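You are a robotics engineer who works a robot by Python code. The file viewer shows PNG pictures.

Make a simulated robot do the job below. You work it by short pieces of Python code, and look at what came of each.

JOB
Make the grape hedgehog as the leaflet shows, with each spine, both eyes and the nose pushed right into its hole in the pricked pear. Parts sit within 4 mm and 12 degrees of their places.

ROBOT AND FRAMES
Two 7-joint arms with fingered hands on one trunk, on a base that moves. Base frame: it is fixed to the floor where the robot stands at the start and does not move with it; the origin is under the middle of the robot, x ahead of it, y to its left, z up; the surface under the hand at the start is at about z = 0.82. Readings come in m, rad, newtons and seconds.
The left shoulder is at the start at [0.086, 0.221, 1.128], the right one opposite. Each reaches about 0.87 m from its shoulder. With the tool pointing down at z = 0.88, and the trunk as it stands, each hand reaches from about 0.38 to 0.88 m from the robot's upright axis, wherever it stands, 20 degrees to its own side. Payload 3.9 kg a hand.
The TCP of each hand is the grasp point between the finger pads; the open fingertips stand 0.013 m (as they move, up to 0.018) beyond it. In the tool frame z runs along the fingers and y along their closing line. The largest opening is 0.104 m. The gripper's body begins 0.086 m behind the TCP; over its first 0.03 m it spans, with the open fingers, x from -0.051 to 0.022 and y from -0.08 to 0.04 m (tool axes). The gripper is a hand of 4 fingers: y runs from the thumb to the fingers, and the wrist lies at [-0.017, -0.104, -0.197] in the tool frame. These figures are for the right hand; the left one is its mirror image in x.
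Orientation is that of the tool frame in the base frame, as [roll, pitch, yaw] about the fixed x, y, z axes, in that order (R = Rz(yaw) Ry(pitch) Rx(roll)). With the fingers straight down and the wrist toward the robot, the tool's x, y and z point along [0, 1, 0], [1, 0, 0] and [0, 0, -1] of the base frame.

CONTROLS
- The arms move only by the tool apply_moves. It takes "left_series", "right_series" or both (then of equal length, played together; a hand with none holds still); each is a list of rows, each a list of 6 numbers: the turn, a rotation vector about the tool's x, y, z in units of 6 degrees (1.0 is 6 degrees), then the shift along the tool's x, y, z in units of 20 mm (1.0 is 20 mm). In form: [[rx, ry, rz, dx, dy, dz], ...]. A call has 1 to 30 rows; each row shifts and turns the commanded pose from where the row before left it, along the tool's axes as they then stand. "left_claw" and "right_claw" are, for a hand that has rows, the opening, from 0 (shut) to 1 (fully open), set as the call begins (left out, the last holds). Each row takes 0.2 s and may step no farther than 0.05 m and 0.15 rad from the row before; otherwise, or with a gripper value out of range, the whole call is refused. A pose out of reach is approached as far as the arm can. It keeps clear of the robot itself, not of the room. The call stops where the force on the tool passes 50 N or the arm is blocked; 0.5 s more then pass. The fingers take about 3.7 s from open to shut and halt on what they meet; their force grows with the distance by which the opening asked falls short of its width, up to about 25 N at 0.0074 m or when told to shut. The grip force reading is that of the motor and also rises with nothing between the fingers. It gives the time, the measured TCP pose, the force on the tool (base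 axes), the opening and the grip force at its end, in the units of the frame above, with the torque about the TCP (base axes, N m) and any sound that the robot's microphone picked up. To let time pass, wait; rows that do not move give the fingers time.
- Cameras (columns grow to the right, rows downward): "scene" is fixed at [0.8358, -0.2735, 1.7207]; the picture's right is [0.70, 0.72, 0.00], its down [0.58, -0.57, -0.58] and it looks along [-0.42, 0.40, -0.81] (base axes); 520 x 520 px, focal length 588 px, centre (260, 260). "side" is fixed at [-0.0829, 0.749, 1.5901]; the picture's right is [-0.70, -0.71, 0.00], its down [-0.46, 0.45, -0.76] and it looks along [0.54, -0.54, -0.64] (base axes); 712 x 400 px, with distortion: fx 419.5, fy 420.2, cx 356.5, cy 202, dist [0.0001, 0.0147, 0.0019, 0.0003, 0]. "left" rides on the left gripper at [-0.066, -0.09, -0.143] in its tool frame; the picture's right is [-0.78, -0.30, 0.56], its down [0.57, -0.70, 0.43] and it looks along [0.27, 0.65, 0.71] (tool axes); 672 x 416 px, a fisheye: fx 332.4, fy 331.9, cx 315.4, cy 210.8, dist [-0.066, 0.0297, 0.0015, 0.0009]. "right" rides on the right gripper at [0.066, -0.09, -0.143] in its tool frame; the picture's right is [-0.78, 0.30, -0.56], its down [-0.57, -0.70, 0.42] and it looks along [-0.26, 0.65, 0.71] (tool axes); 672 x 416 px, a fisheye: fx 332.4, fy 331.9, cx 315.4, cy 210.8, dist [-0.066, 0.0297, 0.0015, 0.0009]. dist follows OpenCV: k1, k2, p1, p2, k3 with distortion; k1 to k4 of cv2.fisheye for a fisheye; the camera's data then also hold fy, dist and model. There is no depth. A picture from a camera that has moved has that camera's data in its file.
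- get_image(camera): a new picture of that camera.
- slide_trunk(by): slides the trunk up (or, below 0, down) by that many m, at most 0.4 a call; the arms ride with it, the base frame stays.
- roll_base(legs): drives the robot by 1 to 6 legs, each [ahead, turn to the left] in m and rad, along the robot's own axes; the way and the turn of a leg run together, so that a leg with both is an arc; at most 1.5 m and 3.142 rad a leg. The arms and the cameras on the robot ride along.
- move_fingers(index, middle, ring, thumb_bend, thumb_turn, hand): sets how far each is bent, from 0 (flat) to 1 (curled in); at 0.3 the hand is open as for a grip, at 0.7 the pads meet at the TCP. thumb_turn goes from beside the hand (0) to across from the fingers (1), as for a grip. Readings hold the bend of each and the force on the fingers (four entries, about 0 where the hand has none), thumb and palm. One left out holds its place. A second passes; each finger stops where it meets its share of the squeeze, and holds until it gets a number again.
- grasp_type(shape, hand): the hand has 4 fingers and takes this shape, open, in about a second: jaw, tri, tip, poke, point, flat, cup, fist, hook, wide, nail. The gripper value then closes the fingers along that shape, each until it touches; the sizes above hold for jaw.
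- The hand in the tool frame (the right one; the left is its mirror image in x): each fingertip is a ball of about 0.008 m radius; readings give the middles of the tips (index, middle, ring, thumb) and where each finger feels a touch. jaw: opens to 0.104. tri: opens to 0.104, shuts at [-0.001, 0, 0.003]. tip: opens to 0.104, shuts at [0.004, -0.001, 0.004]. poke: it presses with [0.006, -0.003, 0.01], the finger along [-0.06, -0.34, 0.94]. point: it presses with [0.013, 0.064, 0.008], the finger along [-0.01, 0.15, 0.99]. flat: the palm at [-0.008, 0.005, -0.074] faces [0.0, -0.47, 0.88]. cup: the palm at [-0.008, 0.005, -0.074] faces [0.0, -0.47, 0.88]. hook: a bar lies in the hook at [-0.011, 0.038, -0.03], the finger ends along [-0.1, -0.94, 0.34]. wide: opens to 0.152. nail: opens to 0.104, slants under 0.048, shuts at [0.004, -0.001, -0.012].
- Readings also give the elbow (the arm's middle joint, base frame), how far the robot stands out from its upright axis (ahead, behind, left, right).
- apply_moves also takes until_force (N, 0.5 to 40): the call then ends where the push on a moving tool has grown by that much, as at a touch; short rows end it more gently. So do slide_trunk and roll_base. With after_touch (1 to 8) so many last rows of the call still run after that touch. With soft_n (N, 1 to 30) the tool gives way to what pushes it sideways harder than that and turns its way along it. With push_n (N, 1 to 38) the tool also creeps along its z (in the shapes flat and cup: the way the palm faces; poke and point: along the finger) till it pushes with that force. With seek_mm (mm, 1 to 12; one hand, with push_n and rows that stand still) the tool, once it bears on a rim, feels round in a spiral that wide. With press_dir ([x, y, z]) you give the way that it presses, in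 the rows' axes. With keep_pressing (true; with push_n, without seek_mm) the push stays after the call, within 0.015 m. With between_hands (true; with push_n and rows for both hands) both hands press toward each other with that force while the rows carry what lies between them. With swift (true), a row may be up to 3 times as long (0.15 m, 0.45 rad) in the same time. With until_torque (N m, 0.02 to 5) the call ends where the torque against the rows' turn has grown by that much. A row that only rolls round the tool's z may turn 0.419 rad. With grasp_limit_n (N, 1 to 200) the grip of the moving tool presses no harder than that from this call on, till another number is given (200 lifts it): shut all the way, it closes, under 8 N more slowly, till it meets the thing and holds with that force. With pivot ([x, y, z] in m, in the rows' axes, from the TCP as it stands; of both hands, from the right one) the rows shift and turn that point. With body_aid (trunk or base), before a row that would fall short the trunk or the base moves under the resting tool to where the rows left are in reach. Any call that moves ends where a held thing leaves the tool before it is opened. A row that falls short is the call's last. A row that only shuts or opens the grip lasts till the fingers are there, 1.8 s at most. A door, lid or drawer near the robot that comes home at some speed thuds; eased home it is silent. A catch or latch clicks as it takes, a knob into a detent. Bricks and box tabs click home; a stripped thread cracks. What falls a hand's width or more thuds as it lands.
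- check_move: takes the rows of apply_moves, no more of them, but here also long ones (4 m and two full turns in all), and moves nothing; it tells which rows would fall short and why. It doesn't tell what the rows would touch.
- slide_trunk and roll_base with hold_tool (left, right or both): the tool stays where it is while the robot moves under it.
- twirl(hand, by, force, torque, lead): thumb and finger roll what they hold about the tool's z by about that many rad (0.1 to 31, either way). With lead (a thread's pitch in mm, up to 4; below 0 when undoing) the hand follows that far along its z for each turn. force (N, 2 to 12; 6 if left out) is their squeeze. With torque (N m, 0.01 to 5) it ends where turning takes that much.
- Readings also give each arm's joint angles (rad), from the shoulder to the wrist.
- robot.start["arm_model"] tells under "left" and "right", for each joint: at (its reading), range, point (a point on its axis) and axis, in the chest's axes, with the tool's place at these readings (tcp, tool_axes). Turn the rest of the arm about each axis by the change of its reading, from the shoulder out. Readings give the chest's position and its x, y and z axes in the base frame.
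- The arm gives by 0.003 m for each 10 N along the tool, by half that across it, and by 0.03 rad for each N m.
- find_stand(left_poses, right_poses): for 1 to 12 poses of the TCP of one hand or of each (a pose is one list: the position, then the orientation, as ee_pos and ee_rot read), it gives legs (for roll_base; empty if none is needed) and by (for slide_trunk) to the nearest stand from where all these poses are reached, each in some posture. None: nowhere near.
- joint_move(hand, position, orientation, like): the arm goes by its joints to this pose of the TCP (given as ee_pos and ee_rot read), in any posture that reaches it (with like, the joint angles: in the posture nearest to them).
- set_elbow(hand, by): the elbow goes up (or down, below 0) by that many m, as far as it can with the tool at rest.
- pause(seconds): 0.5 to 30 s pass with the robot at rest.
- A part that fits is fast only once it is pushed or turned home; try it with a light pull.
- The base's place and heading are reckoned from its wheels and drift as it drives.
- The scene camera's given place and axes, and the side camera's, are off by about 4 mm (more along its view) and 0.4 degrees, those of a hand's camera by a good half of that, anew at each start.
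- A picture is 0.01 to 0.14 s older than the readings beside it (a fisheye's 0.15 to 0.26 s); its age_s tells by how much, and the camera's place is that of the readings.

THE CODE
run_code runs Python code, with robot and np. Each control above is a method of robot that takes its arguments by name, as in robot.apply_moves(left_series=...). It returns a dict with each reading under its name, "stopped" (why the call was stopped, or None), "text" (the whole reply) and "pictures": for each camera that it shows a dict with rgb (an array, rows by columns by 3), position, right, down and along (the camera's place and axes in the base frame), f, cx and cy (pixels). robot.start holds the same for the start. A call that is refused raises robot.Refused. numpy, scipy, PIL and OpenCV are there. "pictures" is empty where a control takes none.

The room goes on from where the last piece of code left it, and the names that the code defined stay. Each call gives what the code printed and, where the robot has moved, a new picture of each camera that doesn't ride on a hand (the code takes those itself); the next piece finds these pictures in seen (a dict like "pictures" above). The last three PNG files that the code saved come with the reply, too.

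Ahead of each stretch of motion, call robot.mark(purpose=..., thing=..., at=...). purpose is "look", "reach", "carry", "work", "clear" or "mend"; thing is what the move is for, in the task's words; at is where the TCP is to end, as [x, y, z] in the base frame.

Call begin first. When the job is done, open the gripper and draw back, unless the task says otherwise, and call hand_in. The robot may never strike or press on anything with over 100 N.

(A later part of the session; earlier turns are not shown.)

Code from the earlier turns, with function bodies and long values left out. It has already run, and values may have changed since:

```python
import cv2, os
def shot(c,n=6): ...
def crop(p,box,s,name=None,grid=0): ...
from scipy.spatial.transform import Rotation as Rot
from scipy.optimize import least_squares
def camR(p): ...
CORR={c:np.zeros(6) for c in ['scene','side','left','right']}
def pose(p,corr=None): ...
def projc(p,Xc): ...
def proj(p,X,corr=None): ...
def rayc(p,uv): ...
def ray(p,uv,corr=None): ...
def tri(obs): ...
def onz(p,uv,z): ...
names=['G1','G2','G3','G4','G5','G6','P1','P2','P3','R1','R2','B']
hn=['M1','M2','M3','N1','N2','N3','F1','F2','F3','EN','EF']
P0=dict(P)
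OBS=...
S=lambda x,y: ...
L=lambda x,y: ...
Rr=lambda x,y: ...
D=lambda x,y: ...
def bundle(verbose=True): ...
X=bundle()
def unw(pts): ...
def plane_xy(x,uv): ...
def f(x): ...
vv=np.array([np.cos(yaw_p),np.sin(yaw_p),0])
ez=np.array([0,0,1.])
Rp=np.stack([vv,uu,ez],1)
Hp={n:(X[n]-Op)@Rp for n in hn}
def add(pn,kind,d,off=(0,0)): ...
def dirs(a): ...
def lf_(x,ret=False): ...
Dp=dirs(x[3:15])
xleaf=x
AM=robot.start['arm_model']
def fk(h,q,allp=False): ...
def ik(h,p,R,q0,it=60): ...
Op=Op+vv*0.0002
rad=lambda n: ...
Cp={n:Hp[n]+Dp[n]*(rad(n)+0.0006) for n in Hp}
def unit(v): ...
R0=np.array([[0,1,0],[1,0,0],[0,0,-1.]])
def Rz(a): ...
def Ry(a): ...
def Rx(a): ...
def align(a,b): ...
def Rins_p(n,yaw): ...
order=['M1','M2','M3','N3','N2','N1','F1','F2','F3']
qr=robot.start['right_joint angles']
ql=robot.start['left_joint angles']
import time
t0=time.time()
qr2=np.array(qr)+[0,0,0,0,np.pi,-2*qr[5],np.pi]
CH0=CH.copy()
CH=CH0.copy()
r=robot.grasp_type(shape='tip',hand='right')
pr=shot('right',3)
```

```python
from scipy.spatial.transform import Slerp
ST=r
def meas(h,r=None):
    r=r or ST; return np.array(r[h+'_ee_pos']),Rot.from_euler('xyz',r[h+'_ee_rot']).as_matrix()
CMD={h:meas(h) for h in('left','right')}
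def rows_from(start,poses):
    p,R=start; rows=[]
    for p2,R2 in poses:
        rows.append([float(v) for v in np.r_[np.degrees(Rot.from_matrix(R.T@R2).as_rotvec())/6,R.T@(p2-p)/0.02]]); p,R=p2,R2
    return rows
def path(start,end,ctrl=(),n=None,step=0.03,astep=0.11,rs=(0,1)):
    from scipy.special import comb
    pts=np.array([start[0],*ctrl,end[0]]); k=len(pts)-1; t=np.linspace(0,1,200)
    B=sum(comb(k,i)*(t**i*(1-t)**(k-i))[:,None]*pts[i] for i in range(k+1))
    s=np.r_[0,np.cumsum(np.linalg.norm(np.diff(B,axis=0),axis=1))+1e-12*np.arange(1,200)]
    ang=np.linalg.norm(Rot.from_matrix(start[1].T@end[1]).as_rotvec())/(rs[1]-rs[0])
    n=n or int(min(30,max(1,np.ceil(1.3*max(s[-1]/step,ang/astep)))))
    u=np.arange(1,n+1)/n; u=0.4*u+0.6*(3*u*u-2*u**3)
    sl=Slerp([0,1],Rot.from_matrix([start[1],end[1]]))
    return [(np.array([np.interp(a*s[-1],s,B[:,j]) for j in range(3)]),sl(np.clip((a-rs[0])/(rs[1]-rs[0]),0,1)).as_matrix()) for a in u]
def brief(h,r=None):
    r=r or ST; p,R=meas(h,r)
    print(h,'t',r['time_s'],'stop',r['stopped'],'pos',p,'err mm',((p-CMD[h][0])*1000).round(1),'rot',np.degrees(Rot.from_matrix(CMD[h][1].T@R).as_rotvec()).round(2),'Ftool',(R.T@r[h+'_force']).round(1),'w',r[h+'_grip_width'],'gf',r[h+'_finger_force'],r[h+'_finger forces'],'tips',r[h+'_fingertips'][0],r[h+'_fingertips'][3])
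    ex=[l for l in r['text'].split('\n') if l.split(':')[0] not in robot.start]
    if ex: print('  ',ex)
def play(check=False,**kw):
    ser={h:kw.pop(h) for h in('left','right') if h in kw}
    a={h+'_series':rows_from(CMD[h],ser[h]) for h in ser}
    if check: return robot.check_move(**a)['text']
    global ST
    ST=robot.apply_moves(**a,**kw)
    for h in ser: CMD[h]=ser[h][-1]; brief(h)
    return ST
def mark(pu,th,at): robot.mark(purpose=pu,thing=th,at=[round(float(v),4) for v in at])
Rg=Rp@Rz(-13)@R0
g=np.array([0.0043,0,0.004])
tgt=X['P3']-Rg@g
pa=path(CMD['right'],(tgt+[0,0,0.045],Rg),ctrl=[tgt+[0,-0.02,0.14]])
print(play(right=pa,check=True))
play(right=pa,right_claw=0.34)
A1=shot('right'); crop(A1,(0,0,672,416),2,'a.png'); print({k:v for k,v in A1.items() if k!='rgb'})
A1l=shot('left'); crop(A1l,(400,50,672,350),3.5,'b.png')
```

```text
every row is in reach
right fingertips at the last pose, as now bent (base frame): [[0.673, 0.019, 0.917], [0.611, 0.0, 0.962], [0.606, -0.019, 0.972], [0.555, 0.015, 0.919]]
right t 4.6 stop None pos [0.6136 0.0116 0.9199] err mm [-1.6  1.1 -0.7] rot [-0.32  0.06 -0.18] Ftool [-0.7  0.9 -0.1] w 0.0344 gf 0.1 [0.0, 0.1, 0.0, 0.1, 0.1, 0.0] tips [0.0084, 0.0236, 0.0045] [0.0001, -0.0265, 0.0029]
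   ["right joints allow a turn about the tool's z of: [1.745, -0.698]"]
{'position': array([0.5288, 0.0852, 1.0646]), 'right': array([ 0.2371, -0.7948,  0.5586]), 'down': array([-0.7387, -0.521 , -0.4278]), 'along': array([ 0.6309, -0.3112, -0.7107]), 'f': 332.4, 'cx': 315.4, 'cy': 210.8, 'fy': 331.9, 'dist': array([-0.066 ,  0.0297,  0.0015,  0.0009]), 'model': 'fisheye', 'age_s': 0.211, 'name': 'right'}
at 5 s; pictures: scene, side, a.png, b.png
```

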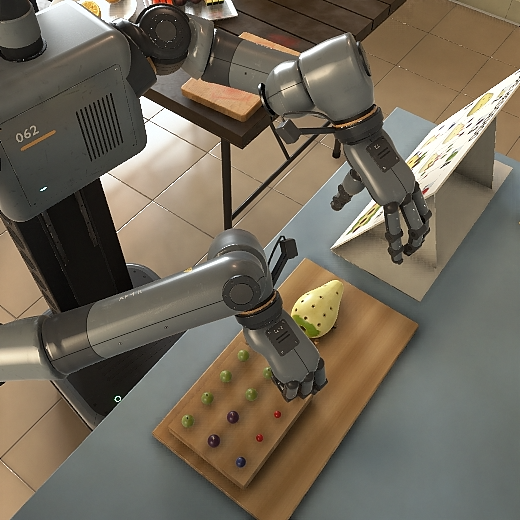

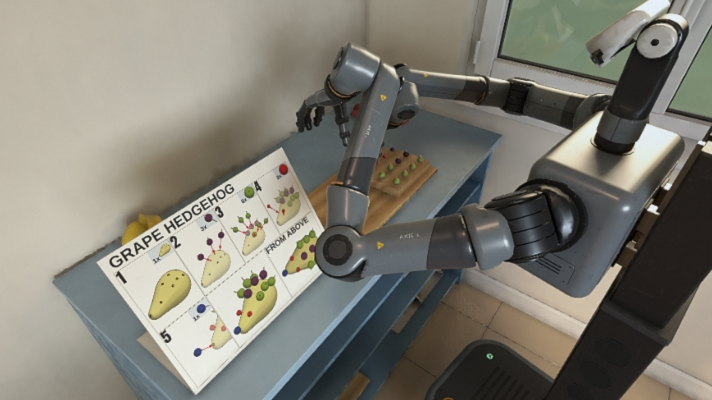

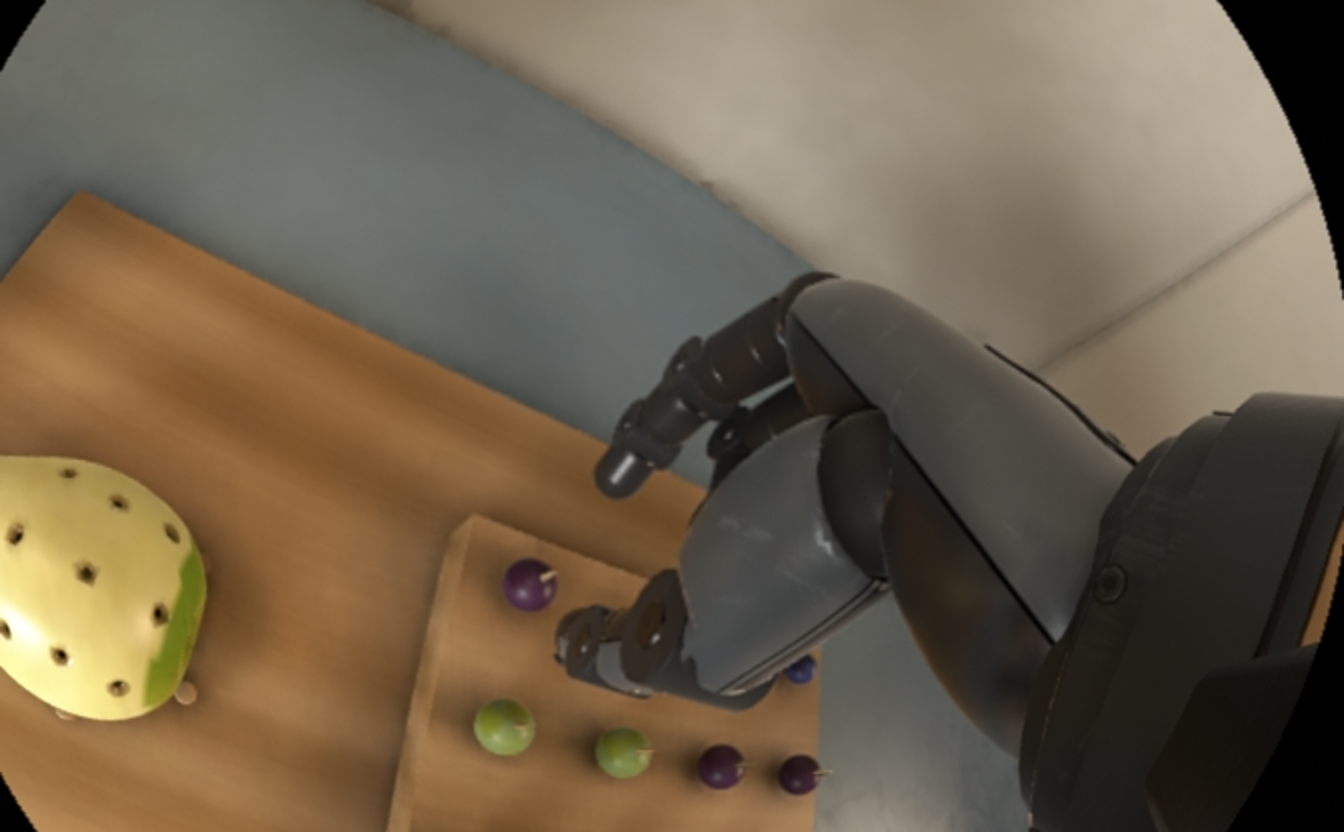

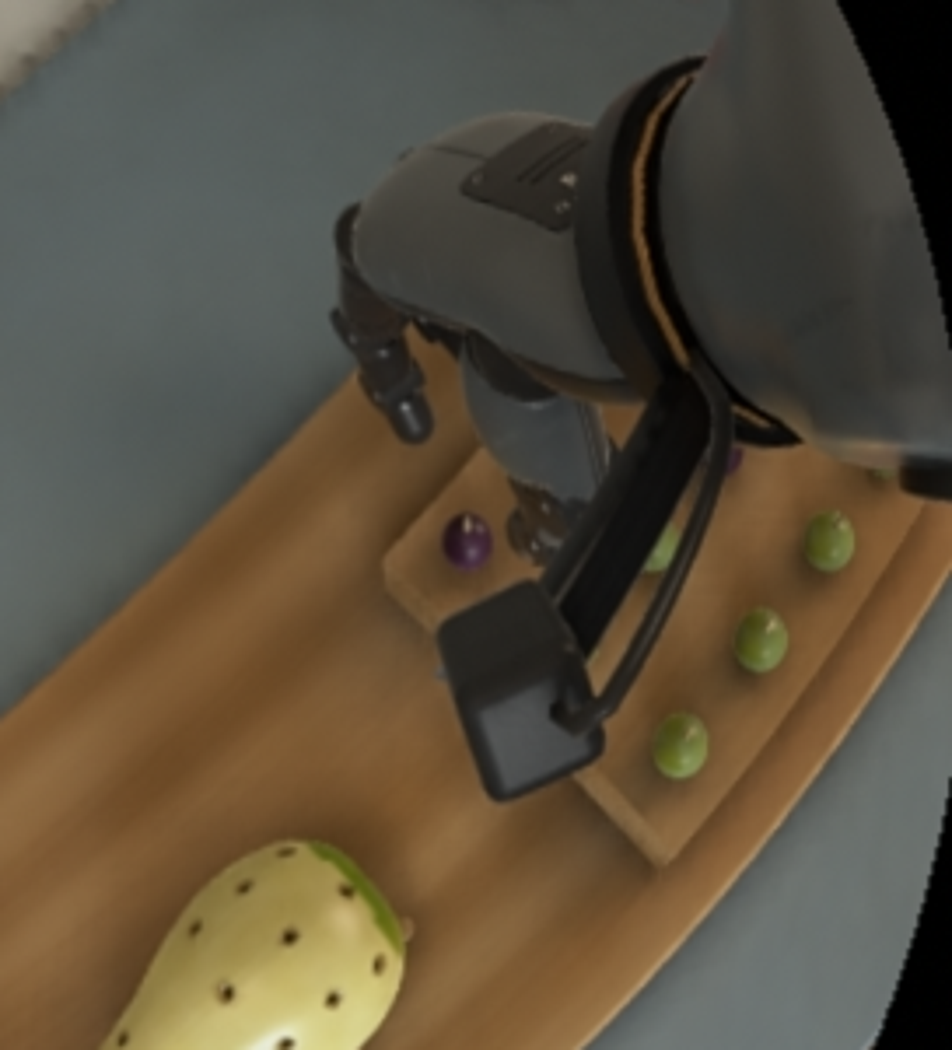

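```python
from scipy.ndimage import map_coordinates, gaussian_filter1d, gaussian_filter
from PIL import ImageDraw
def samp(p,uv):
    im=p['rgb'].astype(float); return np.stack([map_coordinates(im[...,k],[uv[...,1]-.5,uv[...,0]-.5],order=1,mode='nearest') for k in range(3)],-1)
def basis(d):
    a=unit(np.cross(d,[0.3,0.9,0.1])); return a,np.cross(d,a)
def fit_ball(p,Xb,r,kind,tol=0.3):
    o=pose(p)[1]; D=np.linalg.norm(Xb-o); c=Xb.copy()
    for it in range(3):
        d=unit(c-o); a,b=basis(d); th=np.linspace(0,2*np.pi,72,endpoint=False); rr=np.linspace(0.5,1.5,61)*r
        dirs_=np.cos(th)[:,None]*a+np.sin(th)[:,None]*b
        uv=proj(p,(c+dirs_[:,None,:]*rr[None,:,None]).reshape(-1,3)).reshape(72,61,2); col=samp(p,uv)
        Rr_,G,B=col[...,0],col[...,1],col[...,2]
        f={'G':G-0.85*Rr_,'P':B-0.9*G,'R':0.55*Rr_-G,'B':B-0.8*Rr_}[kind]
        gr=-gaussian_filter1d(f,1.5,axis=1,order=1); gr[:,:8]=0; gr[:,-8:]=0; j=gr.argmax(1); w=gr.max(1)
        ok=(w>0.45*np.percentile(w,80))&(uv[:,-1,1]<p['rgb'].shape[0])&(uv[:,-1,0]>0)&(uv[:,-1,0]<p['rgb'].shape[1])
        if ok.sum()<20: return None
        pts=(rr[j][:,None]*np.stack([np.cos(th),np.sin(th)],1))[ok]
        s=least_squares(lambda x:np.linalg.norm(pts-x[:2],axis=1)-x[2],[0,0,r],loss='soft_l1',f_scale=1e-4,x_scale=1e-3)
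        c=o+unit(c+a*s.x[0]+b*s.x[1]-o)*D
    return proj(p,c)[0],s.x[2],np.mean(np.abs(s.fun)<0.0004)*ok.mean()
def fit_hole(p,Xh,rw=0.0028):
    o=pose(p)[1]; D=np.linalg.norm(Xh-o); c=Xh.copy()
    for it,k in enumerate([1.6,1,1]):
        a,b=basis(unit(c-o)); g_=np.linspace(-1,1,31)*rw*k; gx,gy=np.meshgrid(g_,g_); m=np.hypot(gx,gy)<=rw*k
        L_=samp(p,proj(p,c+gx[m][:,None]*a+gy[m][:,None]*b))[:,:2].mean(1)
        hi=np.percentile(L_,85); lo=L_.min(); w=np.clip(lo+0.55*(hi-lo)-L_,0,None)
        c=c+a*(w@gx[m])/w.sum()+b*(w@gy[m])/w.sum()
    return proj(p,c)[0],lo/hi
def view(p,cen,hw,s,name=None,marks=(),lines=()):
    x0,y0=int(cen[0]-hw),int(cen[1]-hw); im=crop(p,(x0,y0,x0+2*hw,y0+2*hw),s); d=ImageDraw.Draw(im)
    for m,col in marks:
        u,v=(np.array(m)-[x0,y0])*s; d.line([u-5,v,u+5,v],fill=col); d.line([u,v-5,u,v+5],fill=col)
    for l,col in lines: d.line([tuple(q) for q in (np.array(l)-[x0,y0])*s],fill=col)
    d.text((2,2),f'{x0},{y0} x{s}',fill='white')
    if name: im.save(name); print(name,'origin',x0,y0,'scale',s)
    return im
def addobs(p,balls=(),holes=(),pr=True):
    for n in balls:
        o=fit_ball(p,X[n],rad(n),n[0])
        if o is None: continue
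        if pr: print(n,(o[0]-proj(p,X[n])[0]).round(2),round(o[1]*1000,2),round(o[2],2),end=' | ')
        if o[2]>0.6: OBS.append((p,n,o[0],0.25))
    for n in holes:
        uv,q=fit_hole(p,X[n])
        if pr: print(n,(uv-proj(p,X[n])[0]).round(2),round(q,2),end=' | ')
        if q<0.6: OBS.append((p,n,uv,0.35))
    if pr: print()
OBS_old=list(OBS); OBS=[o for o in OBS if o[0]['name']=='side' and o[1] in names or o[1] in hn]
for c in ['scene','left','right']: addobs(P0[c],names)
addobs(A1,['P3','G5','G6','P1','P2'],['M1','M2','M3','N2','N3','F1','F2','F3'])
X=bundle()
crop(A1,(0,215,120,370),7,'a.png')
```

```text
G1 [ 0.18 -0.08] 9.33 0.64 | G2 [ 0.28 -0.12] 9.31 0.78 | G3 [0.21 0.25] 9.31 0.68 | G4 [0.26 0.25] 9.43 0.61 | G5 [0.4  0.19] 9.5 0.74 | G6 [0.39 0.25] 9.48 0.78 | P1 [ 0.7  -0.01] 9.13 0.43 | P2 [0.34 0.37] 9.29 0.35 | P3 [0.73 0.58] 9.11 0.49 | R1 [0.11 0.15] 5.0 0.76 | R2 [0.04 0.28] 5.16 0.79 | B [-0.52  0.88] 7.1 0.53 | 
G1 [-0.08  0.01] 9.46 0.86 | G2 [-0.27 -0.03] 9.45 0.81 | G3 [-0.04 -0.11] 9.35 0.71 | G4 [-0.05  0.08] 8.99 0.5 | G5 [-0.07 -0.  ] 9.31 0.74 | G6 [-0.1  -0.19] 9.26 0.71 | P1 [-0.16  0.17] 8.86 0.49 | P2 [0.01 0.59] 8.52 0.51 | P3 [-0.05  0.05] 9.18 0.65 | R1 [-0.07  0.19] 4.81 0.75 | R2 [-0.16  0.45] 4.71 0.69 | B [0.41 0.58] 6.56 0.53 | 
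G1 [-0.01 -0.12] 9.31 0.76 | G2 [ 0.02 -0.25] 9.46 0.83 | G3 [-0.14 -0.03] 9.27 0.67 | G4 [ 0.16 -0.14] 9.19 0.74 | G5 [ 0.02 -0.14] 9.19 0.6 | G6 [ 0.1  -0.05] 9.17 0.71 | P1 [ 0.01 -0.07] 8.86 0.54 | P2 [-0.    0.06] 8.93 0.53 | P3 [0.25 0.18] 8.79 0.35 | R1 [0.16 0.13] 4.84 0.61 | R2 [0.15 0.2 ] 4.98 0.75 | B [0.37 0.83] 6.55 0.5 | 
P3 [-2.27 -1.82] 9.27 0.92 | G5 [-2.79 -2.38] 9.47 0.75 | G6 [-2.24 -1.76] 9.41 0.79 | P1 [-2.35 -0.98] 8.99 0.78 | P2 [-2.5  -0.22] 8.24 0.38 | M1 [-0.44 -2.83] 0.11 | M2 [-1.11 -3.67] 0.29 | M3 [-2.46 -3.71] 0.09 | N2 [-1.25 -4.21] 0.08 | N3 [-2.29 -4.76] 0.18 | F1 [-0.75 -3.02] 0.46 | F2 [-1.44 -2.92] 0.23 | F3 [-1.42 -2.67] 0.41 | 
code5:39: RuntimeWarning: invalid value encountered in sqrt
  cov=np.linalg.inv(s.jac.T@s.jac); sd_=np.sqrt(np.diag(cov))[24:].reshape(-1,3)
rms 0.3791839764253065
scene [-0.0006  0.0015  0.0012  0.     -0.0006 -0.0056]
side [ 0.0028 -0.0021  0.0009 -0.0011 -0.0008  0.0012]
left [ 0.0005  0.0007  0.0016 -0.0001  0.0017  0.002 ]
right [0.0026 0.0001 0.0021 0.0015 0.0004 0.0005]
B [ 495.7188 -596.4748 -496.5875] [nan nan nan]
EF [0.5466 0.1929 0.875 ] [0.0015 0.0013 0.0022]
EN [0.522  0.1889 0.8753] [0.0015 0.0013 0.0023]
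F1 [0.5629 0.1569 0.8859] [0.0015 0.0012 0.0019]
F2 [0.5644 0.1386 0.888 ] [0.0014 0.0012 0.0019]
F3 [0.568  0.1225 0.8801] [0.0015 0.0012 0.0019]
G1 [ 0.5184 -0.0004  0.8692] [0.0015 0.0013 0.0016]
G2 [ 0.5252 -0.0449  0.8692] [0.0015 0.0013 0.0016]
G3 [ 0.5322 -0.0894  0.8692] [0.0015 0.0013 0.0016]
G4 [ 0.539  -0.1338  0.8692] [0.0015 0.0014 0.0016]
G5 [0.5679 0.0074 0.8692] [0.0015 0.0013 0.0016]
G6 [ 0.5747 -0.037   0.8692] [0.0015 0.0013 0.0016]
M1 [0.539  0.157  0.8931] [0.0014 0.0012 0.002 ]
M2 [0.5427 0.134  0.8952] [0.0014 0.0012 0.0019]
M3 [0.5461 0.1136 0.8859] [0.0014 0.0012 0.0019]
N1 [0.5174 0.15   0.8851] [0.0015 0.0012 0.0021]
N2 [0.521  0.1321 0.8872] [0.0014 0.0012 0.002 ]
N3 [0.5228 0.1159 0.8809] [0.0014 0.0012 0.002 ]
P1 [ 0.5815 -0.0813  0.8692] [0.0015 0.0014 0.0016]
P2 [ 0.5878 -0.1244  0.8692] [0.0019 0.0019 0.0016]
P3 [0.6173 0.0151 0.8692] [0.0015 0.0013 0.0016]
R1 [ 0.6241 -0.0294  0.865 ] [0.0015 0.0013 0.0017]
R2 [ 0.631  -0.0738  0.8647] [0.0015 0.0013 0.0017]
at 5 s; pictures: a.png
```

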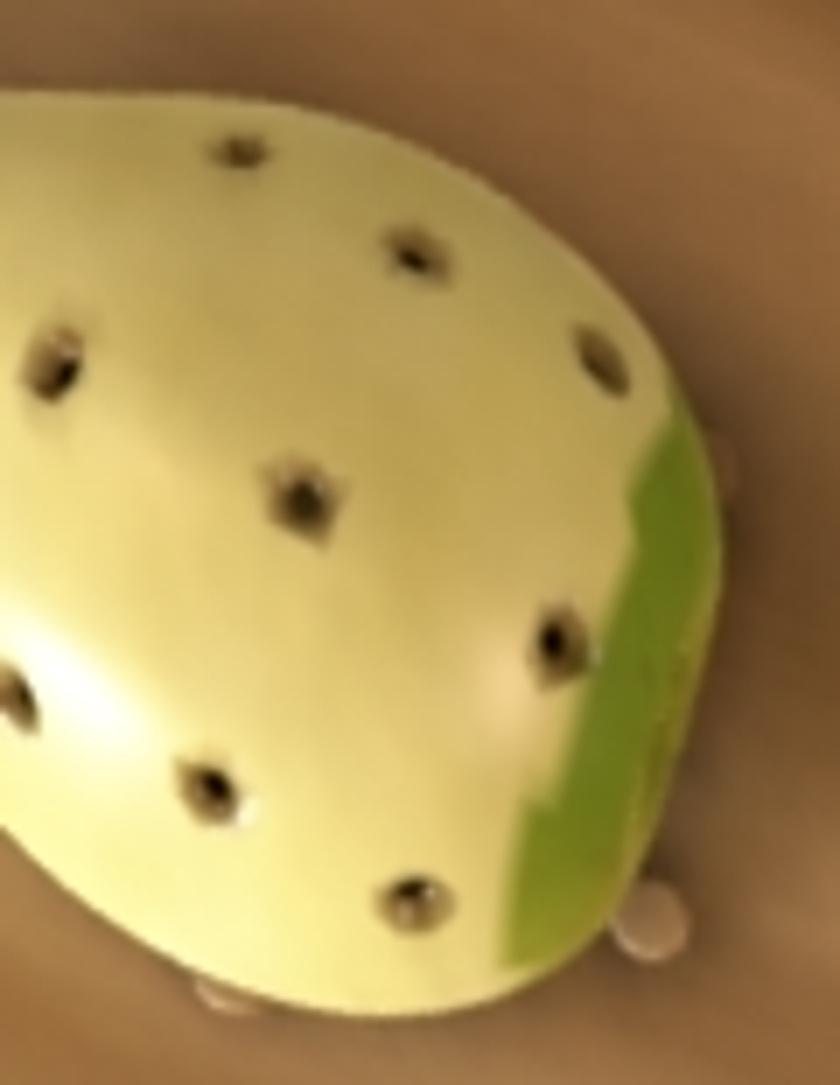

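```python
have={(id(o[0]),o[1]) for o in OBS}
OBS+=[o for o in OBS_old if o[1] in names and (id(o[0]),o[1]) not in have]
X=bundle(False); print(CORR, X['P3'],X['B'])
def circ(p,c,r):
    a,b=basis(unit(c-pose(p)[1])); th=np.linspace(0,2*np.pi,50)[:,None]; return proj(p,c+r*(np.cos(th)*a+np.sin(th)*b))
def tips(h,r=None):
    r=r or ST; p,R=meas(h,r); return [p+R@np.array(r[h+'_fingertips'][i]) for i in(0,3)]
T=tips('right'); ST1=ST
view(A1,proj(A1,(T[0]+T[1])/2)[0],75,7,'a.png',lines=[(circ(A1,t,.008),'red') for t in T]+[(circ(A1,X['P3'],.0095),'cyan')])
view(A1l,proj(A1l,(T[0]+T[1])/2)[0],45,10,'b.png',lines=[(circ(A1l,t,.008),'red') for t in T]+[(circ(A1l,X['P3'],.0095),'cyan')])
p,R=meas('right'); print(R.T@(A1['position']-p), R.T@camR(A1))
p,R=meas('right',robot.start); print(R.T@(P0['right']['position']-p), R.T@camR(P0['right']))
print(fk('right',ST['right_joint angles'])[0],ST['chest position'],ST['chest axes'],ST['robot x, y, heading'])
```

```text
{'scene': array([-0.0004,  0.0007,  0.0003,  0.0004, -0.0006, -0.0064]), 'side': array([ 0.0032, -0.0017,  0.0009, -0.0013, -0.0002,  0.0002]), 'left': array([-0.0003,  0.0011,  0.0016,  0.    ,  0.0015,  0.0021]), 'right': array([0.002 , 0.0007, 0.002 , 0.0015, 0.0005, 0.0004])} [0.6171 0.0149 0.8691] [ 0.638  -0.1181  0.8673]
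a.png origin 223 204 scale 7
b.png origin 490 142 scale 10
[ 0.0676 -0.089  -0.1451] [[-0.7755 -0.5723 -0.2665]
 [ 0.2959 -0.7024  0.6474]
 [-0.5577  0.4232  0.714 ]]
[ 0.0659 -0.0905 -0.1433] [[-0.775  -0.575  -0.2622]
 [ 0.2999 -0.6999  0.6483]
 [-0.5563  0.4238  0.7148]]
[0.6133 0.0121 0.9196] [0.0001, 0.0003, 1.1209] [[1.0, 0.0, -0.0003], [0.0, 1.0, -0.0001], [0.0003, 0.0001, 1.0]] [-0.0002, -0.0001, -0.003]
at 5 s; pictures: a.png, b.png
```

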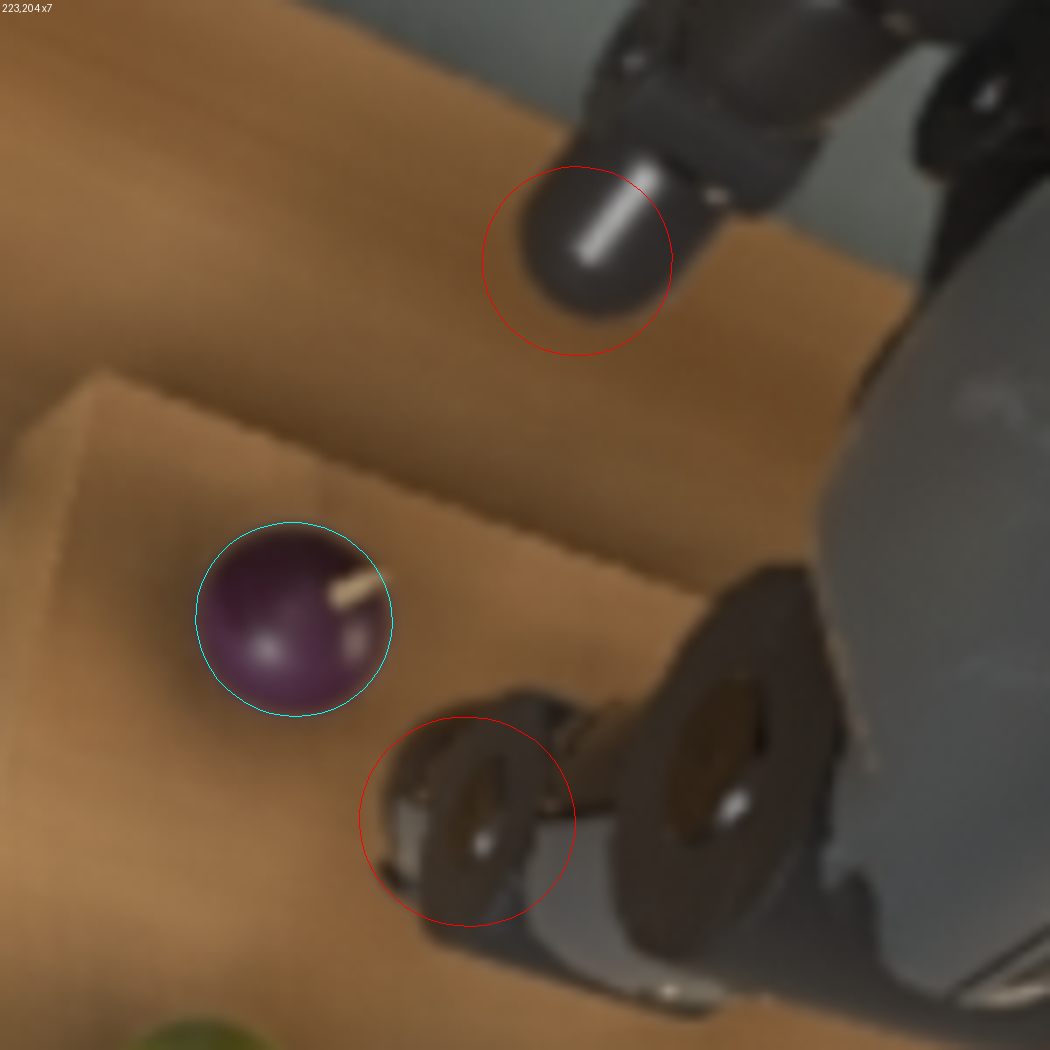

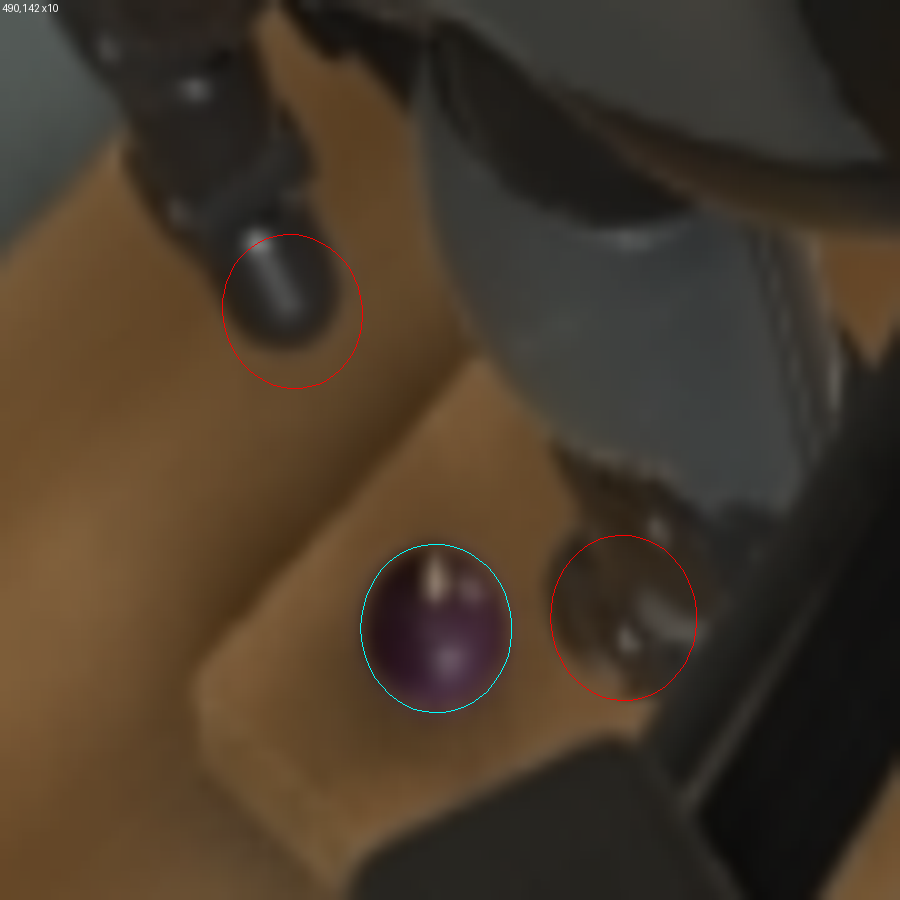

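```python
rr=robot.get_image(camera='right'); print(rr.keys())
MNT={}
for h in('left','right'):
    p,R=meas(h,robot.start); MNT[h]=(R.T@(P0[h]['position']-p),R.T@camR(P0[h]))
def tool_of(pic):
    t,Rm=MNT[pic['name']]; R=camR(pic)@Rm.T; return pic['position']-R@t,R
print(MNT)
print(tool_of(A1)[0],Rot.from_matrix(tool_of(A1)[1]).as_euler('xyz'),ST['right_ee_pos'],ST['right_ee_rot'],CMD['right'][0],Rot.from_matrix(CMD['right'][1]).as_euler('xyz'))
for i in range(3):
    q_=shot('right',1); print(q_['position'],q_['along'],q_['age_s'])
print(A1l['position'],P0['left']['position'],A1l['along'],P0['left']['along'])
print(fit_ball(q_,X['P3'],.0095,'P'),fit_ball(A1,X['P3'],.0095,'P'))
print([a for a in dir(robot) if not a.startswith('_')])
```

```text
dict_keys(['stopped', 'text', 'taken', 'pictures'])
{'left': (array([-0.0672, -0.0891, -0.1436]), array([[-0.776 ,  0.5721,  0.2656],
       [-0.293 , -0.6999,  0.6514],
       [ 0.5586,  0.4276,  0.7107]])), 'right': (array([ 0.0659, -0.0905, -0.1433]), array([[-0.775 , -0.575 , -0.2622],
       [ 0.2999, -0.6999,  0.6483],
       [-0.5563,  0.4238,  0.7148]]))}
[0.6149 0.0125 0.9219] [3.1355 0.0006 1.4952] [0.6136, 0.0116, 0.9199] [3.136, -0.001, 1.5] [0.6152 0.0105 0.9206] [3.1416 0.     1.4969]
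[0.5288 0.0852 1.0646] [ 0.6309 -0.3112 -0.7107] 0.211
[0.5288 0.0852 1.0646] [ 0.6309 -0.3112 -0.7107] 0.211
[0.5288 0.0852 1.0646] [ 0.6309 -0.3112 -0.7107] 0.211
[0.4854 0.1262 1.2248] [0.4851 0.126  1.225 ] [ 0.6485  0.2651 -0.7136] [ 0.6488  0.2651 -0.7133]
(array([265.0303, 292.5822]), np.float64(0.009303748849615986), np.float64(0.8888888888888888)) (array([265.0657, 292.5114]), np.float64(0.009339675550081116), np.float64(0.9166666666666666))
['Refused', 'start']
at 5 s; pictures: none, as the robot has not moved
```

```python
ST=robot.pause(seconds=0.5); brief('right'); brief('left')
A2=shot('right',4); print(A2['position'],A2['along'],tool_of(A2)[0],fit_ball(A2,X['P3'],.0095,'P'))
print(ST['right_ee_rot'],fk('right',ST['right_joint angles'])[0])
print(robot.check_move(right_series=[[0]*6])['text'],tips('right'))
```

```text
right t 5.1 stop None pos [0.6136 0.0114 0.9201] err mm [-1.6  0.9 -0.5] rot [-0.32  0.06 -0.18] Ftool [ 0.  -1.4 -0.6] w 0.0344 gf 0.0 [0.0, 0.1, 0.1, 0.0, 0.0, 0.0] tips [0.0084, 0.0236, 0.0045] [0.0001, -0.0265, 0.0029]
   ['left_mean force: [-0.26, -0.04, 0.09]', 'right_mean force: [0.37, 0.11, 0.17]']
left t 5.1 stop None pos [0.574  0.1932 1.0808] err mm [ 0.3  0.1 -0.2] rot [ 0.11 -0.   -0.11] Ftool [-0.9  0.6  0.2] w 0.1036 gf 0.0 [0.0, 0.1, 0.1, 0.0, 0.0, 0.0] tips [-0.0125, 0.059, 0.0032] [0.0001, -0.0601, 0.0006]
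   ['left_mean force: [-0.26, -0.04, 0.09]', 'right_mean force: [0.37, 0.11, 0.17]']
[0.5288 0.085  1.0649] [ 0.631  -0.3112 -0.7107] [0.6149 0.0123 0.9222] (array([265.6912, 291.4387]), np.float64(0.009336186717591713), np.float64(0.8750000000000001))
[3.136, -0.001, 1.5] [0.6136 0.0122 0.9205]
every row is in reach
right fingertips at the last pose, as now bent (base frame): [[0.639, 0.018, 0.916], [0.611, 0.0, 0.966], [0.606, -0.019, 0.974], [0.588, 0.013, 0.917]] [array([0.6378, 0.0181, 0.9157]), array([0.5872, 0.0134, 0.9171])]
at 5 s; pictures: scene, side
```

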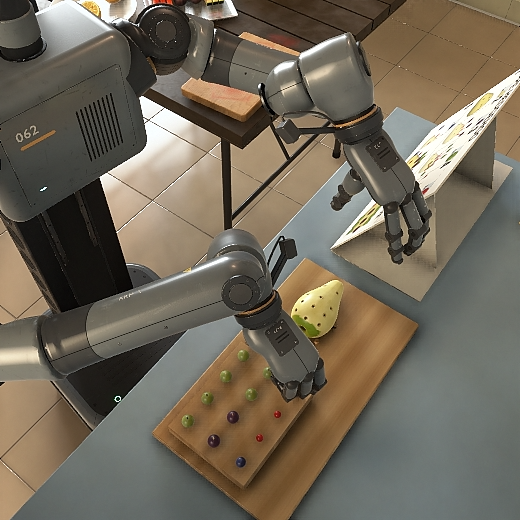

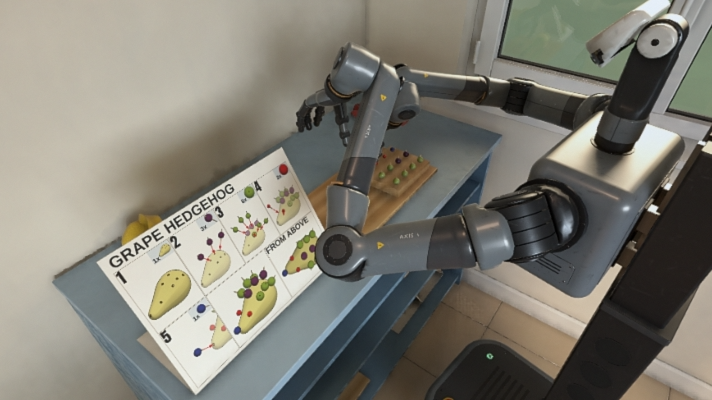

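```python
def ortho(R): u,s,vt=np.linalg.svd(R); return u@vt
def est(h,r=None):
    r=r or ST; p1,R1=meas(h,r); p2,R2=fk(h,r[h+'_joint angles'])
    Rc=ortho(np.array(r['chest axes']).T); p2=Rc@(p2-CH)+np.array(r['chest position']); R2=Rc@R2
    return (p1+p2)/2,ortho(0.3*R1+0.7*R2)
Mx=np.diag([-1,1,1.])
Rm=ortho(est('right',robot.start)[1].T@camR(P0['right'])+est('right')[1].T@camR(A2)+Mx@est('left',robot.start)[1].T@camR(P0['left'])@Mx)
print(Rm)
MNT={'right':(np.array([.066,-.09,-.143]),Rm),'left':(np.array([-.066,-.09,-.143]),Mx@Rm@Mx)}
def pose(p,corr=None,dl=None):
    c=CORR[p['name']] if corr is None else corr
    if 'tool' in p:
        tp,tR=toolpose(p,dl); t,Rm=MNT[p['name']]; R=tR@Rm; o=tp+tR@t
    else:
        if 'R' not in p: p['R']=camR(p)
        R=p['R']; o=p['position']
    return R@cv2.Rodrigues(c[:3].copy())[0], o+R@c[3:]
def toolpose(p,dl=None):
    dl=p.get('dl',np.zeros(6)) if dl is None else dl
    return p['tool'][0]+dl[3:],cv2.Rodrigues(dl[:3].copy())[0]@p['tool'][1]
def hshot(h,n=4):
    p=shot(h,n); p['tool']=est(h); p['st']=ST; return p
for h in('left','right'): P0[h]['tool']=est(h,robot.start); P0[h]['st']=robot.start
A2['tool']=est('right'); A2['st']=ST; A2l=hshot('left'); A2s=shot('scene')
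OBS=[o for o in OBS if o[0] is not A1]
addobs(A2,['P3','G5','G6','P1','P2'],['M1','M2','M3','N2','N3','F1','F2','F3'])
TOBS=[]  # (pic, owner pic, point in the owner's tool frame, uv, sigma)
SIG=np.array([.001]*3+[.0005]*3)
def bundle(verbose=True):
    cnt={}
    for o in OBS: cnt[o[1]]=cnt.get(o[1],0)+1
    ns=sorted(n for n in cnt if cnt[n]>1); cams=['scene','side','left','right']
    X0=np.array([X[n] if n in X else tri([(o[0],o[2]) for o in OBS if o[1]==n])[0] for n in ns])
    groups={}
    for o in OBS:
        if o[1] in ns: groups.setdefault(id(o[0]),[]).append(o)
    G=[(g[0][0],[ns.index(o[1]) for o in g],np.array([o[2] for o in g]),np.array([o[3] for o in g])[:,None]) for g in groups.values()]
    hp=[g[0] for g in G if 'tool' in g[0]]; k0=24+6*len(hp); gi=[ns.index(n) for n in names[:9]]
    def f(x):
        C={c:x[6*i:6*i+6] for i,c in enumerate(cams)}; DL={id(p):x[24+6*i:30+6*i] for i,p in enumerate(hp)}; Xx=x[k0:].reshape(-1,3); r=[]
        for p,idx,uv,sg in G: r.append(((projc(p,(Xx[idx]-(Rt:=pose(p,C[p['name']],DL.get(id(p))))[1])@Rt[0])-uv)/sg).ravel())
        for p,ow,pt,uv,sg in TOBS:
            tp,tR=toolpose(ow,DL.get(id(ow))); R,t=pose(p,C[p['name']],DL.get(id(p))); r.append((projc(p,(tp+tR@pt-t)@R)[0]-uv)/sg)
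        for c in cams: r.append(C[c]/((1 if c in('scene','side') else .55)*np.array([.005,.005,.005,.003,.003,.005])))
        for d in DL.values(): r.append(d/SIG)
        zz=Xx[gi,2]; r.append((zz-zz.mean())/0.0002)
        return np.concatenate(r)
    s=least_squares(f,np.concatenate([CORR[c] for c in cams]+[p.get('dl',np.zeros(6)) for p in hp]+[X0.ravel()]),x_scale=1e-3,loss='soft_l1',f_scale=2,max_nfev=30)
    for i,c in enumerate(cams): CORR[c]=s.x[6*i:6*i+6]
    for i,p in enumerate(hp): p['dl']=s.x[24+6*i:30+6*i]
    sd_=np.sqrt(np.diag(np.linalg.inv(s.jac.T@s.jac)))[k0:].reshape(-1,3)
    Xn=dict(X); Xn.update(zip(ns,s.x[k0:].reshape(-1,3)))
    print('rms',np.sqrt(np.mean(s.fun**2)).round(2),{c:(CORR[c]*1000).round(1) for c in cams})
    if verbose:
        for p in hp: print(p['name'],(p['dl']*1000).round(1))
        for i,n in enumerate(ns): print(n,Xn[n],sd_[i])
    return Xn
X=bundle()
def ptips(p):
    tp,R=toolpose(p); return [tp+R@np.array(p['st'][p['name']+'_fingertips'][i]) for i in(0,3)]
T=ptips(A2)
view(A2,proj(A2,(T[0]+T[1])/2)[0],75,7,'a.png',lines=[(circ(A2,t,.0075),'red') for t in T]+[(circ(A2,X['P3'],.0095),'cyan')])
view(A2l,proj(A2l,(T[0]+T[1])/2)[0],45,10,'b.png',lines=[(circ(A2l,t,.0075),'red') for t in T]+[(circ(A2l,X['P3'],.0095),'cyan')])
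```

```text
[[-0.7756 -0.5727 -0.2654]
 [ 0.2959 -0.7013  0.6485]
 [-0.5575  0.4245  0.7134]]
P3 [0.47 1.22] 9.26 0.89 | G5 [0.57 1.02] 9.47 0.92 | G6 [0.29 0.78] 9.45 0.78 | P1 [0.2  0.57] 9.13 0.72 | P2 [-0.49  0.94] 8.22 0.46 | M1 [0.82 2.1 ] 0.12 | M2 [0.87 1.98] 0.26 | M3 [0.51 1.75] 0.07 | N2 [1.09 1.6 ] 0.1 | N3 [0.89 1.27] 0.17 | F1 [0.52 1.67] 0.49 | F2 [0.68 1.76] 0.2 | F3 [0.53 1.61] 0.39 | 
rms 0.36 {'scene': array([ 0.4, -0.1, -0.7,  0.5, -0.8, -4.3]), 'side': array([ 2.6, -1.4,  0.4, -1. , -0.2,  0.6]), 'left': array([-0. ,  0.7, -0.4,  0.5,  0.9,  1.4]), 'right': array([-0.3, -1.2, -0.1,  0.6, -0. , -0.6])}
left [-0.1 -0.  -0.  -0.   0.  -0.1]
right [-0.1  0.1 -0.2 -0.  -0.  -0.1]
right [ 0.2  0.   0.2  0.1 -0.   0.1]
B [ 0.6366 -0.1173  0.8674] [0.0016 0.0014 0.0018]
EF [0.5447 0.1929 0.8756] [0.0016 0.0014 0.0023]
EN [0.5201 0.189  0.8759] [0.0016 0.0014 0.0023]
F1 [0.561  0.1571 0.8864] [0.0015 0.0013 0.002 ]
F2 [0.5627 0.1388 0.8883] [0.0015 0.0013 0.002 ]
F3 [0.5662 0.1228 0.8805] [0.0015 0.0013 0.002 ]
G1 [ 0.517  -0.      0.8693] [0.0015 0.0013 0.0018]
G2 [ 0.5238 -0.0444  0.8693] [0.0016 0.0013 0.0018]
G3 [ 0.5308 -0.0889  0.8693] [0.0016 0.0013 0.0018]
G4 [ 0.5375 -0.1332  0.8693] [0.0016 0.0014 0.0018]
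G5 [0.5662 0.0078 0.8693] [0.0015 0.0013 0.0018]
G6 [ 0.5732 -0.0365  0.8693] [0.0015 0.0013 0.0018]
M1 [0.5372 0.1571 0.8936] [0.0015 0.0013 0.002 ]
M2 [0.5409 0.1342 0.8956] [0.0015 0.0013 0.002 ]
M3 [0.5443 0.1138 0.8862] [0.0015 0.0013 0.002 ]
N1 [0.5156 0.1501 0.8856] [0.0015 0.0013 0.0022]
N2 [0.5193 0.1322 0.8877] [0.0015 0.0013 0.0021]
N3 [0.5211 0.1162 0.8813] [0.0015 0.0013 0.0021]
P1 [ 0.5801 -0.081   0.8693] [0.0016 0.0014 0.0018]
P2 [ 0.5872 -0.1255  0.8693] [0.0016 0.0014 0.0018]
P3 [0.6155 0.0156 0.8693] [0.0016 0.0013 0.0018]
R1 [ 0.6225 -0.0289  0.8649] [0.0016 0.0013 0.0019]
R2 [ 0.6295 -0.0732  0.8646] [0.0016 0.0013 0.0018]
a.png origin 225 200 scale 7
b.png origin 489 142 scale 10
at 5 s; pictures: a.png, b.png
```

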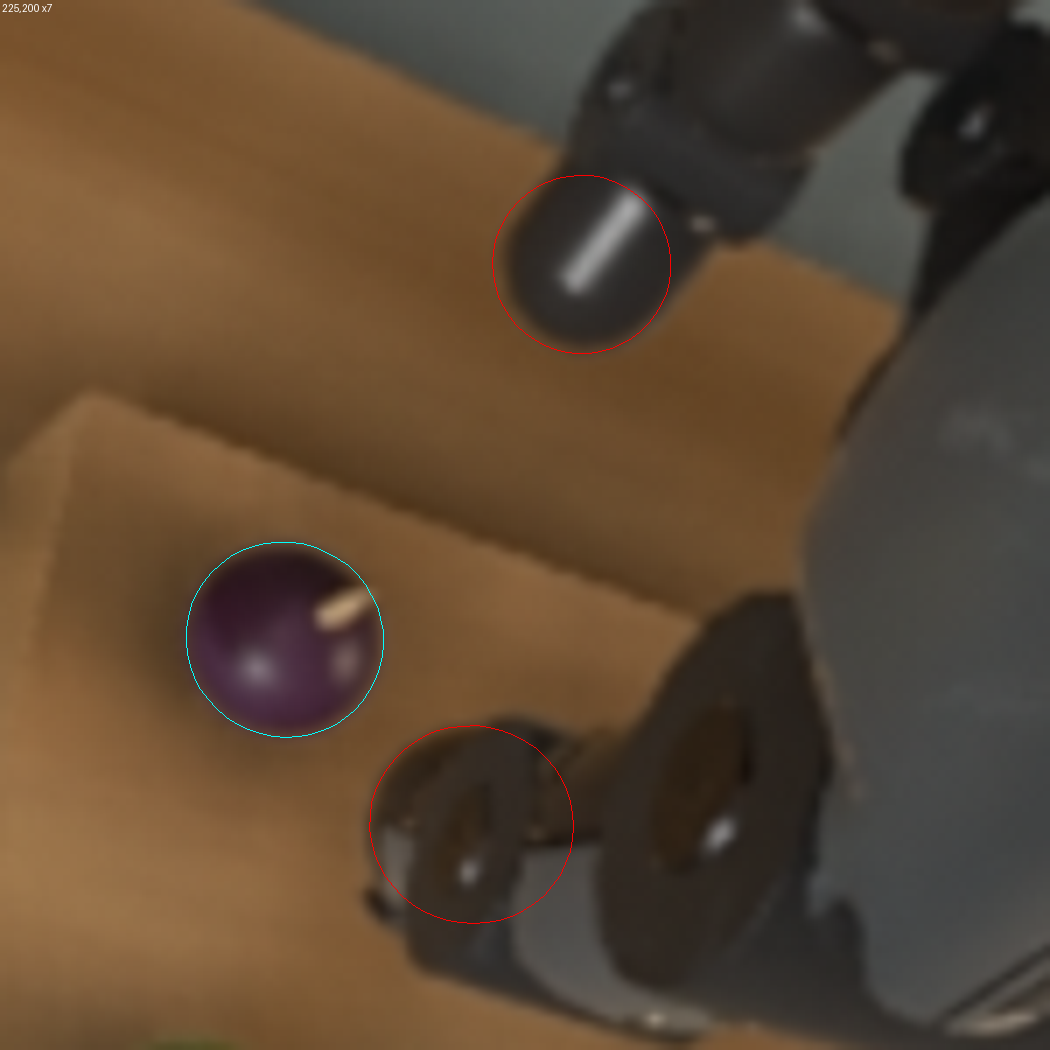

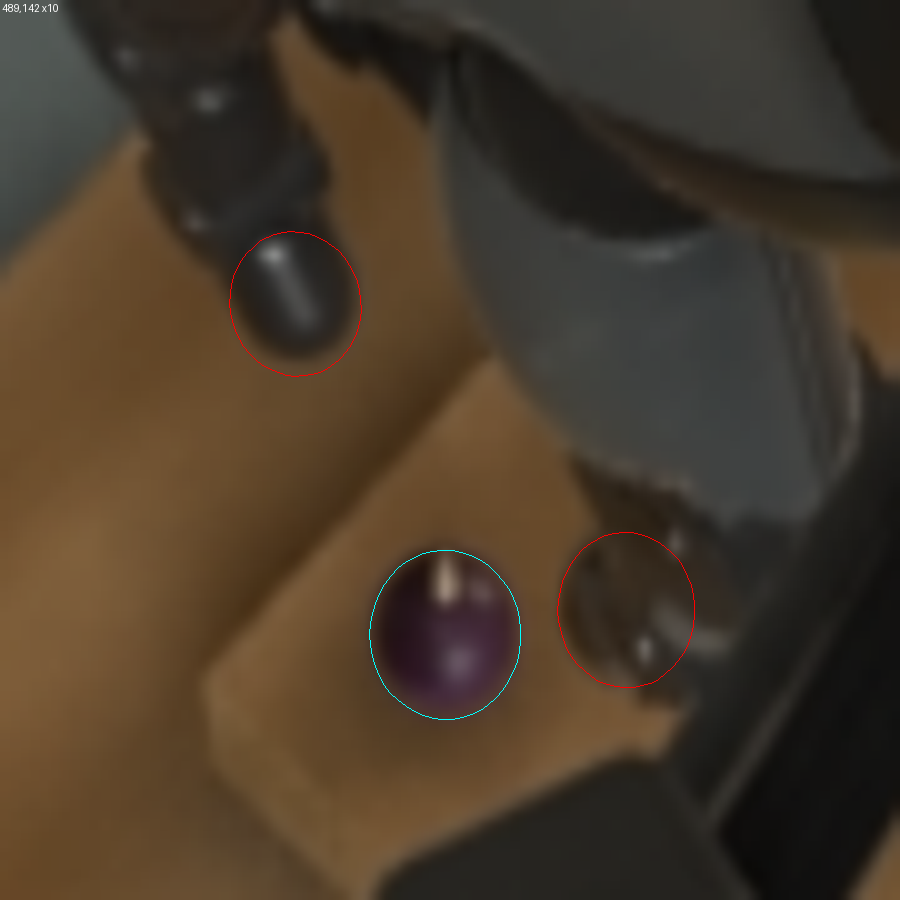

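```python
TOBS.append((A2,A2,np.array(ST['right_fingertips'][0]),np.array([225+584/7,200+268/7]),0.7))
TOBS.append((A2l,A2,np.array(ST['right_fingertips'][0]),np.array([489+29.9,142+29.7]),0.6))
addobs(A2l,['P3','G1','G2','G3'],hn)
X=bundle(False); print(X['P3'])
def sync(h,pic=None): CMD[h]=toolpose(pic) if pic is not None else est(h)
def hold(pa,k=2): return pa+[pa[-1]]*k
sync('right',A2)
g=np.array([0.0041,0,0.0042])
tgt=X['P3']-Rg@g
mark('reach','purple grape spine',tgt)
play(right=hold(path(CMD['right'],(tgt,Rg),ctrl=[tgt+[0,0,0.025]],n=6)),until_force=4)
B1=hshot('right'); B1l=hshot('left')
addobs(B1,['P3','G5','G6','P1'],['M3','N3','F2','F3'])
print(est('right')[0]-tgt)
T=ptips(B1)
view(B1,proj(B1,(T[0]+T[1])/2)[0],75,7,'a.png',lines=[(circ(B1,t,.0075),'red') for t in T]+[(circ(B1,X['P3'],.0095),'cyan')],marks=[(proj(B1,toolpose(B1)[0]+toolpose(B1)[1]@g)[0],'yellow')])
crop(B1,(0,0,672,416),2,'b.png')
```

```text
P3 [ 0.06 -0.61] 9.27 0.58 | G1 [ 0.1  -0.48] 9.5 0.85 | G2 [ 0.1  -0.46] 9.46 0.75 | G3 [-0.04 -0.54] 9.52 0.74 | M1 [ 0.31 -0.33] 0.36 | M2 [ 0.13 -0.24] 0.35 | M3 [ 0.52 -0.47] 0.51 | N1 [ 0.51 -0.35] 0.33 | N2 [ 0.22 -0.26] 0.37 | N3 [ 0.26 -0.13] 0.5 | F1 [ 0.15 -0.21] 0.59 | F2 [ 0.14 -0.44] 0.56 | F3 [-0.   -0.44] 0.62 | EN [ 0.35 -0.21] 0.36 | EF [ 0.1  -0.31] 0.57 | 
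rms 0.35 {'scene': array([ 0.5,  0.1, -0.9,  0.5, -0.8, -4.1]), 'side': array([ 2.6, -1.6,  0.4, -1. , -0.2,  0.7]), 'left': array([-0. ,  0.8, -0.3,  0.2,  1.1,  1.6]), 'right': array([-0.1, -1.3, -0.1,  0.4, -0.2, -0.6])}
[0.6155 0.0159 0.8694]
right t 7.5 stop None pos [0.6155 0.0112 0.8738] err mm [ 0.3 -0.6  0.2] rot [ 0.21 -0.   -0.12] Ftool [-0.2 -0.4  0.1] w 0.0344 gf 0.1 [0.0, 0.1, 0.0, 0.0, 0.0, 0.0] tips [0.0084, 0.0236, 0.0045] [0.0001, -0.0265, 0.0029]
   ['left_mean force: [0.04, 0.15, -0.22]', 'right_mean force: [0.19, -0.22, 0.08]', "right joints allow a turn about the tool's z of: [1.571, -0.698]"]
P3 [-0.26  0.23] 9.3 0.9 | G5 [-0.33 -0.1 ] 9.48 0.57 | G6 [-0.54  0.07] 9.37 0.74 | P1 [-0.44  0.25] 8.8 0.68 | M3 [ 0.28 -0.27] 0.06 | N3 [ 0.75 -1.13] 0.06 | F2 [0.82 0.42] 0.16 | F3 [0.52 0.13] 0.33 | 
[ 0.0007 -0.0007  0.0004]
a.png origin 226 200 scale 7
at 8 s; pictures: scene, side, a.png, b.png
```

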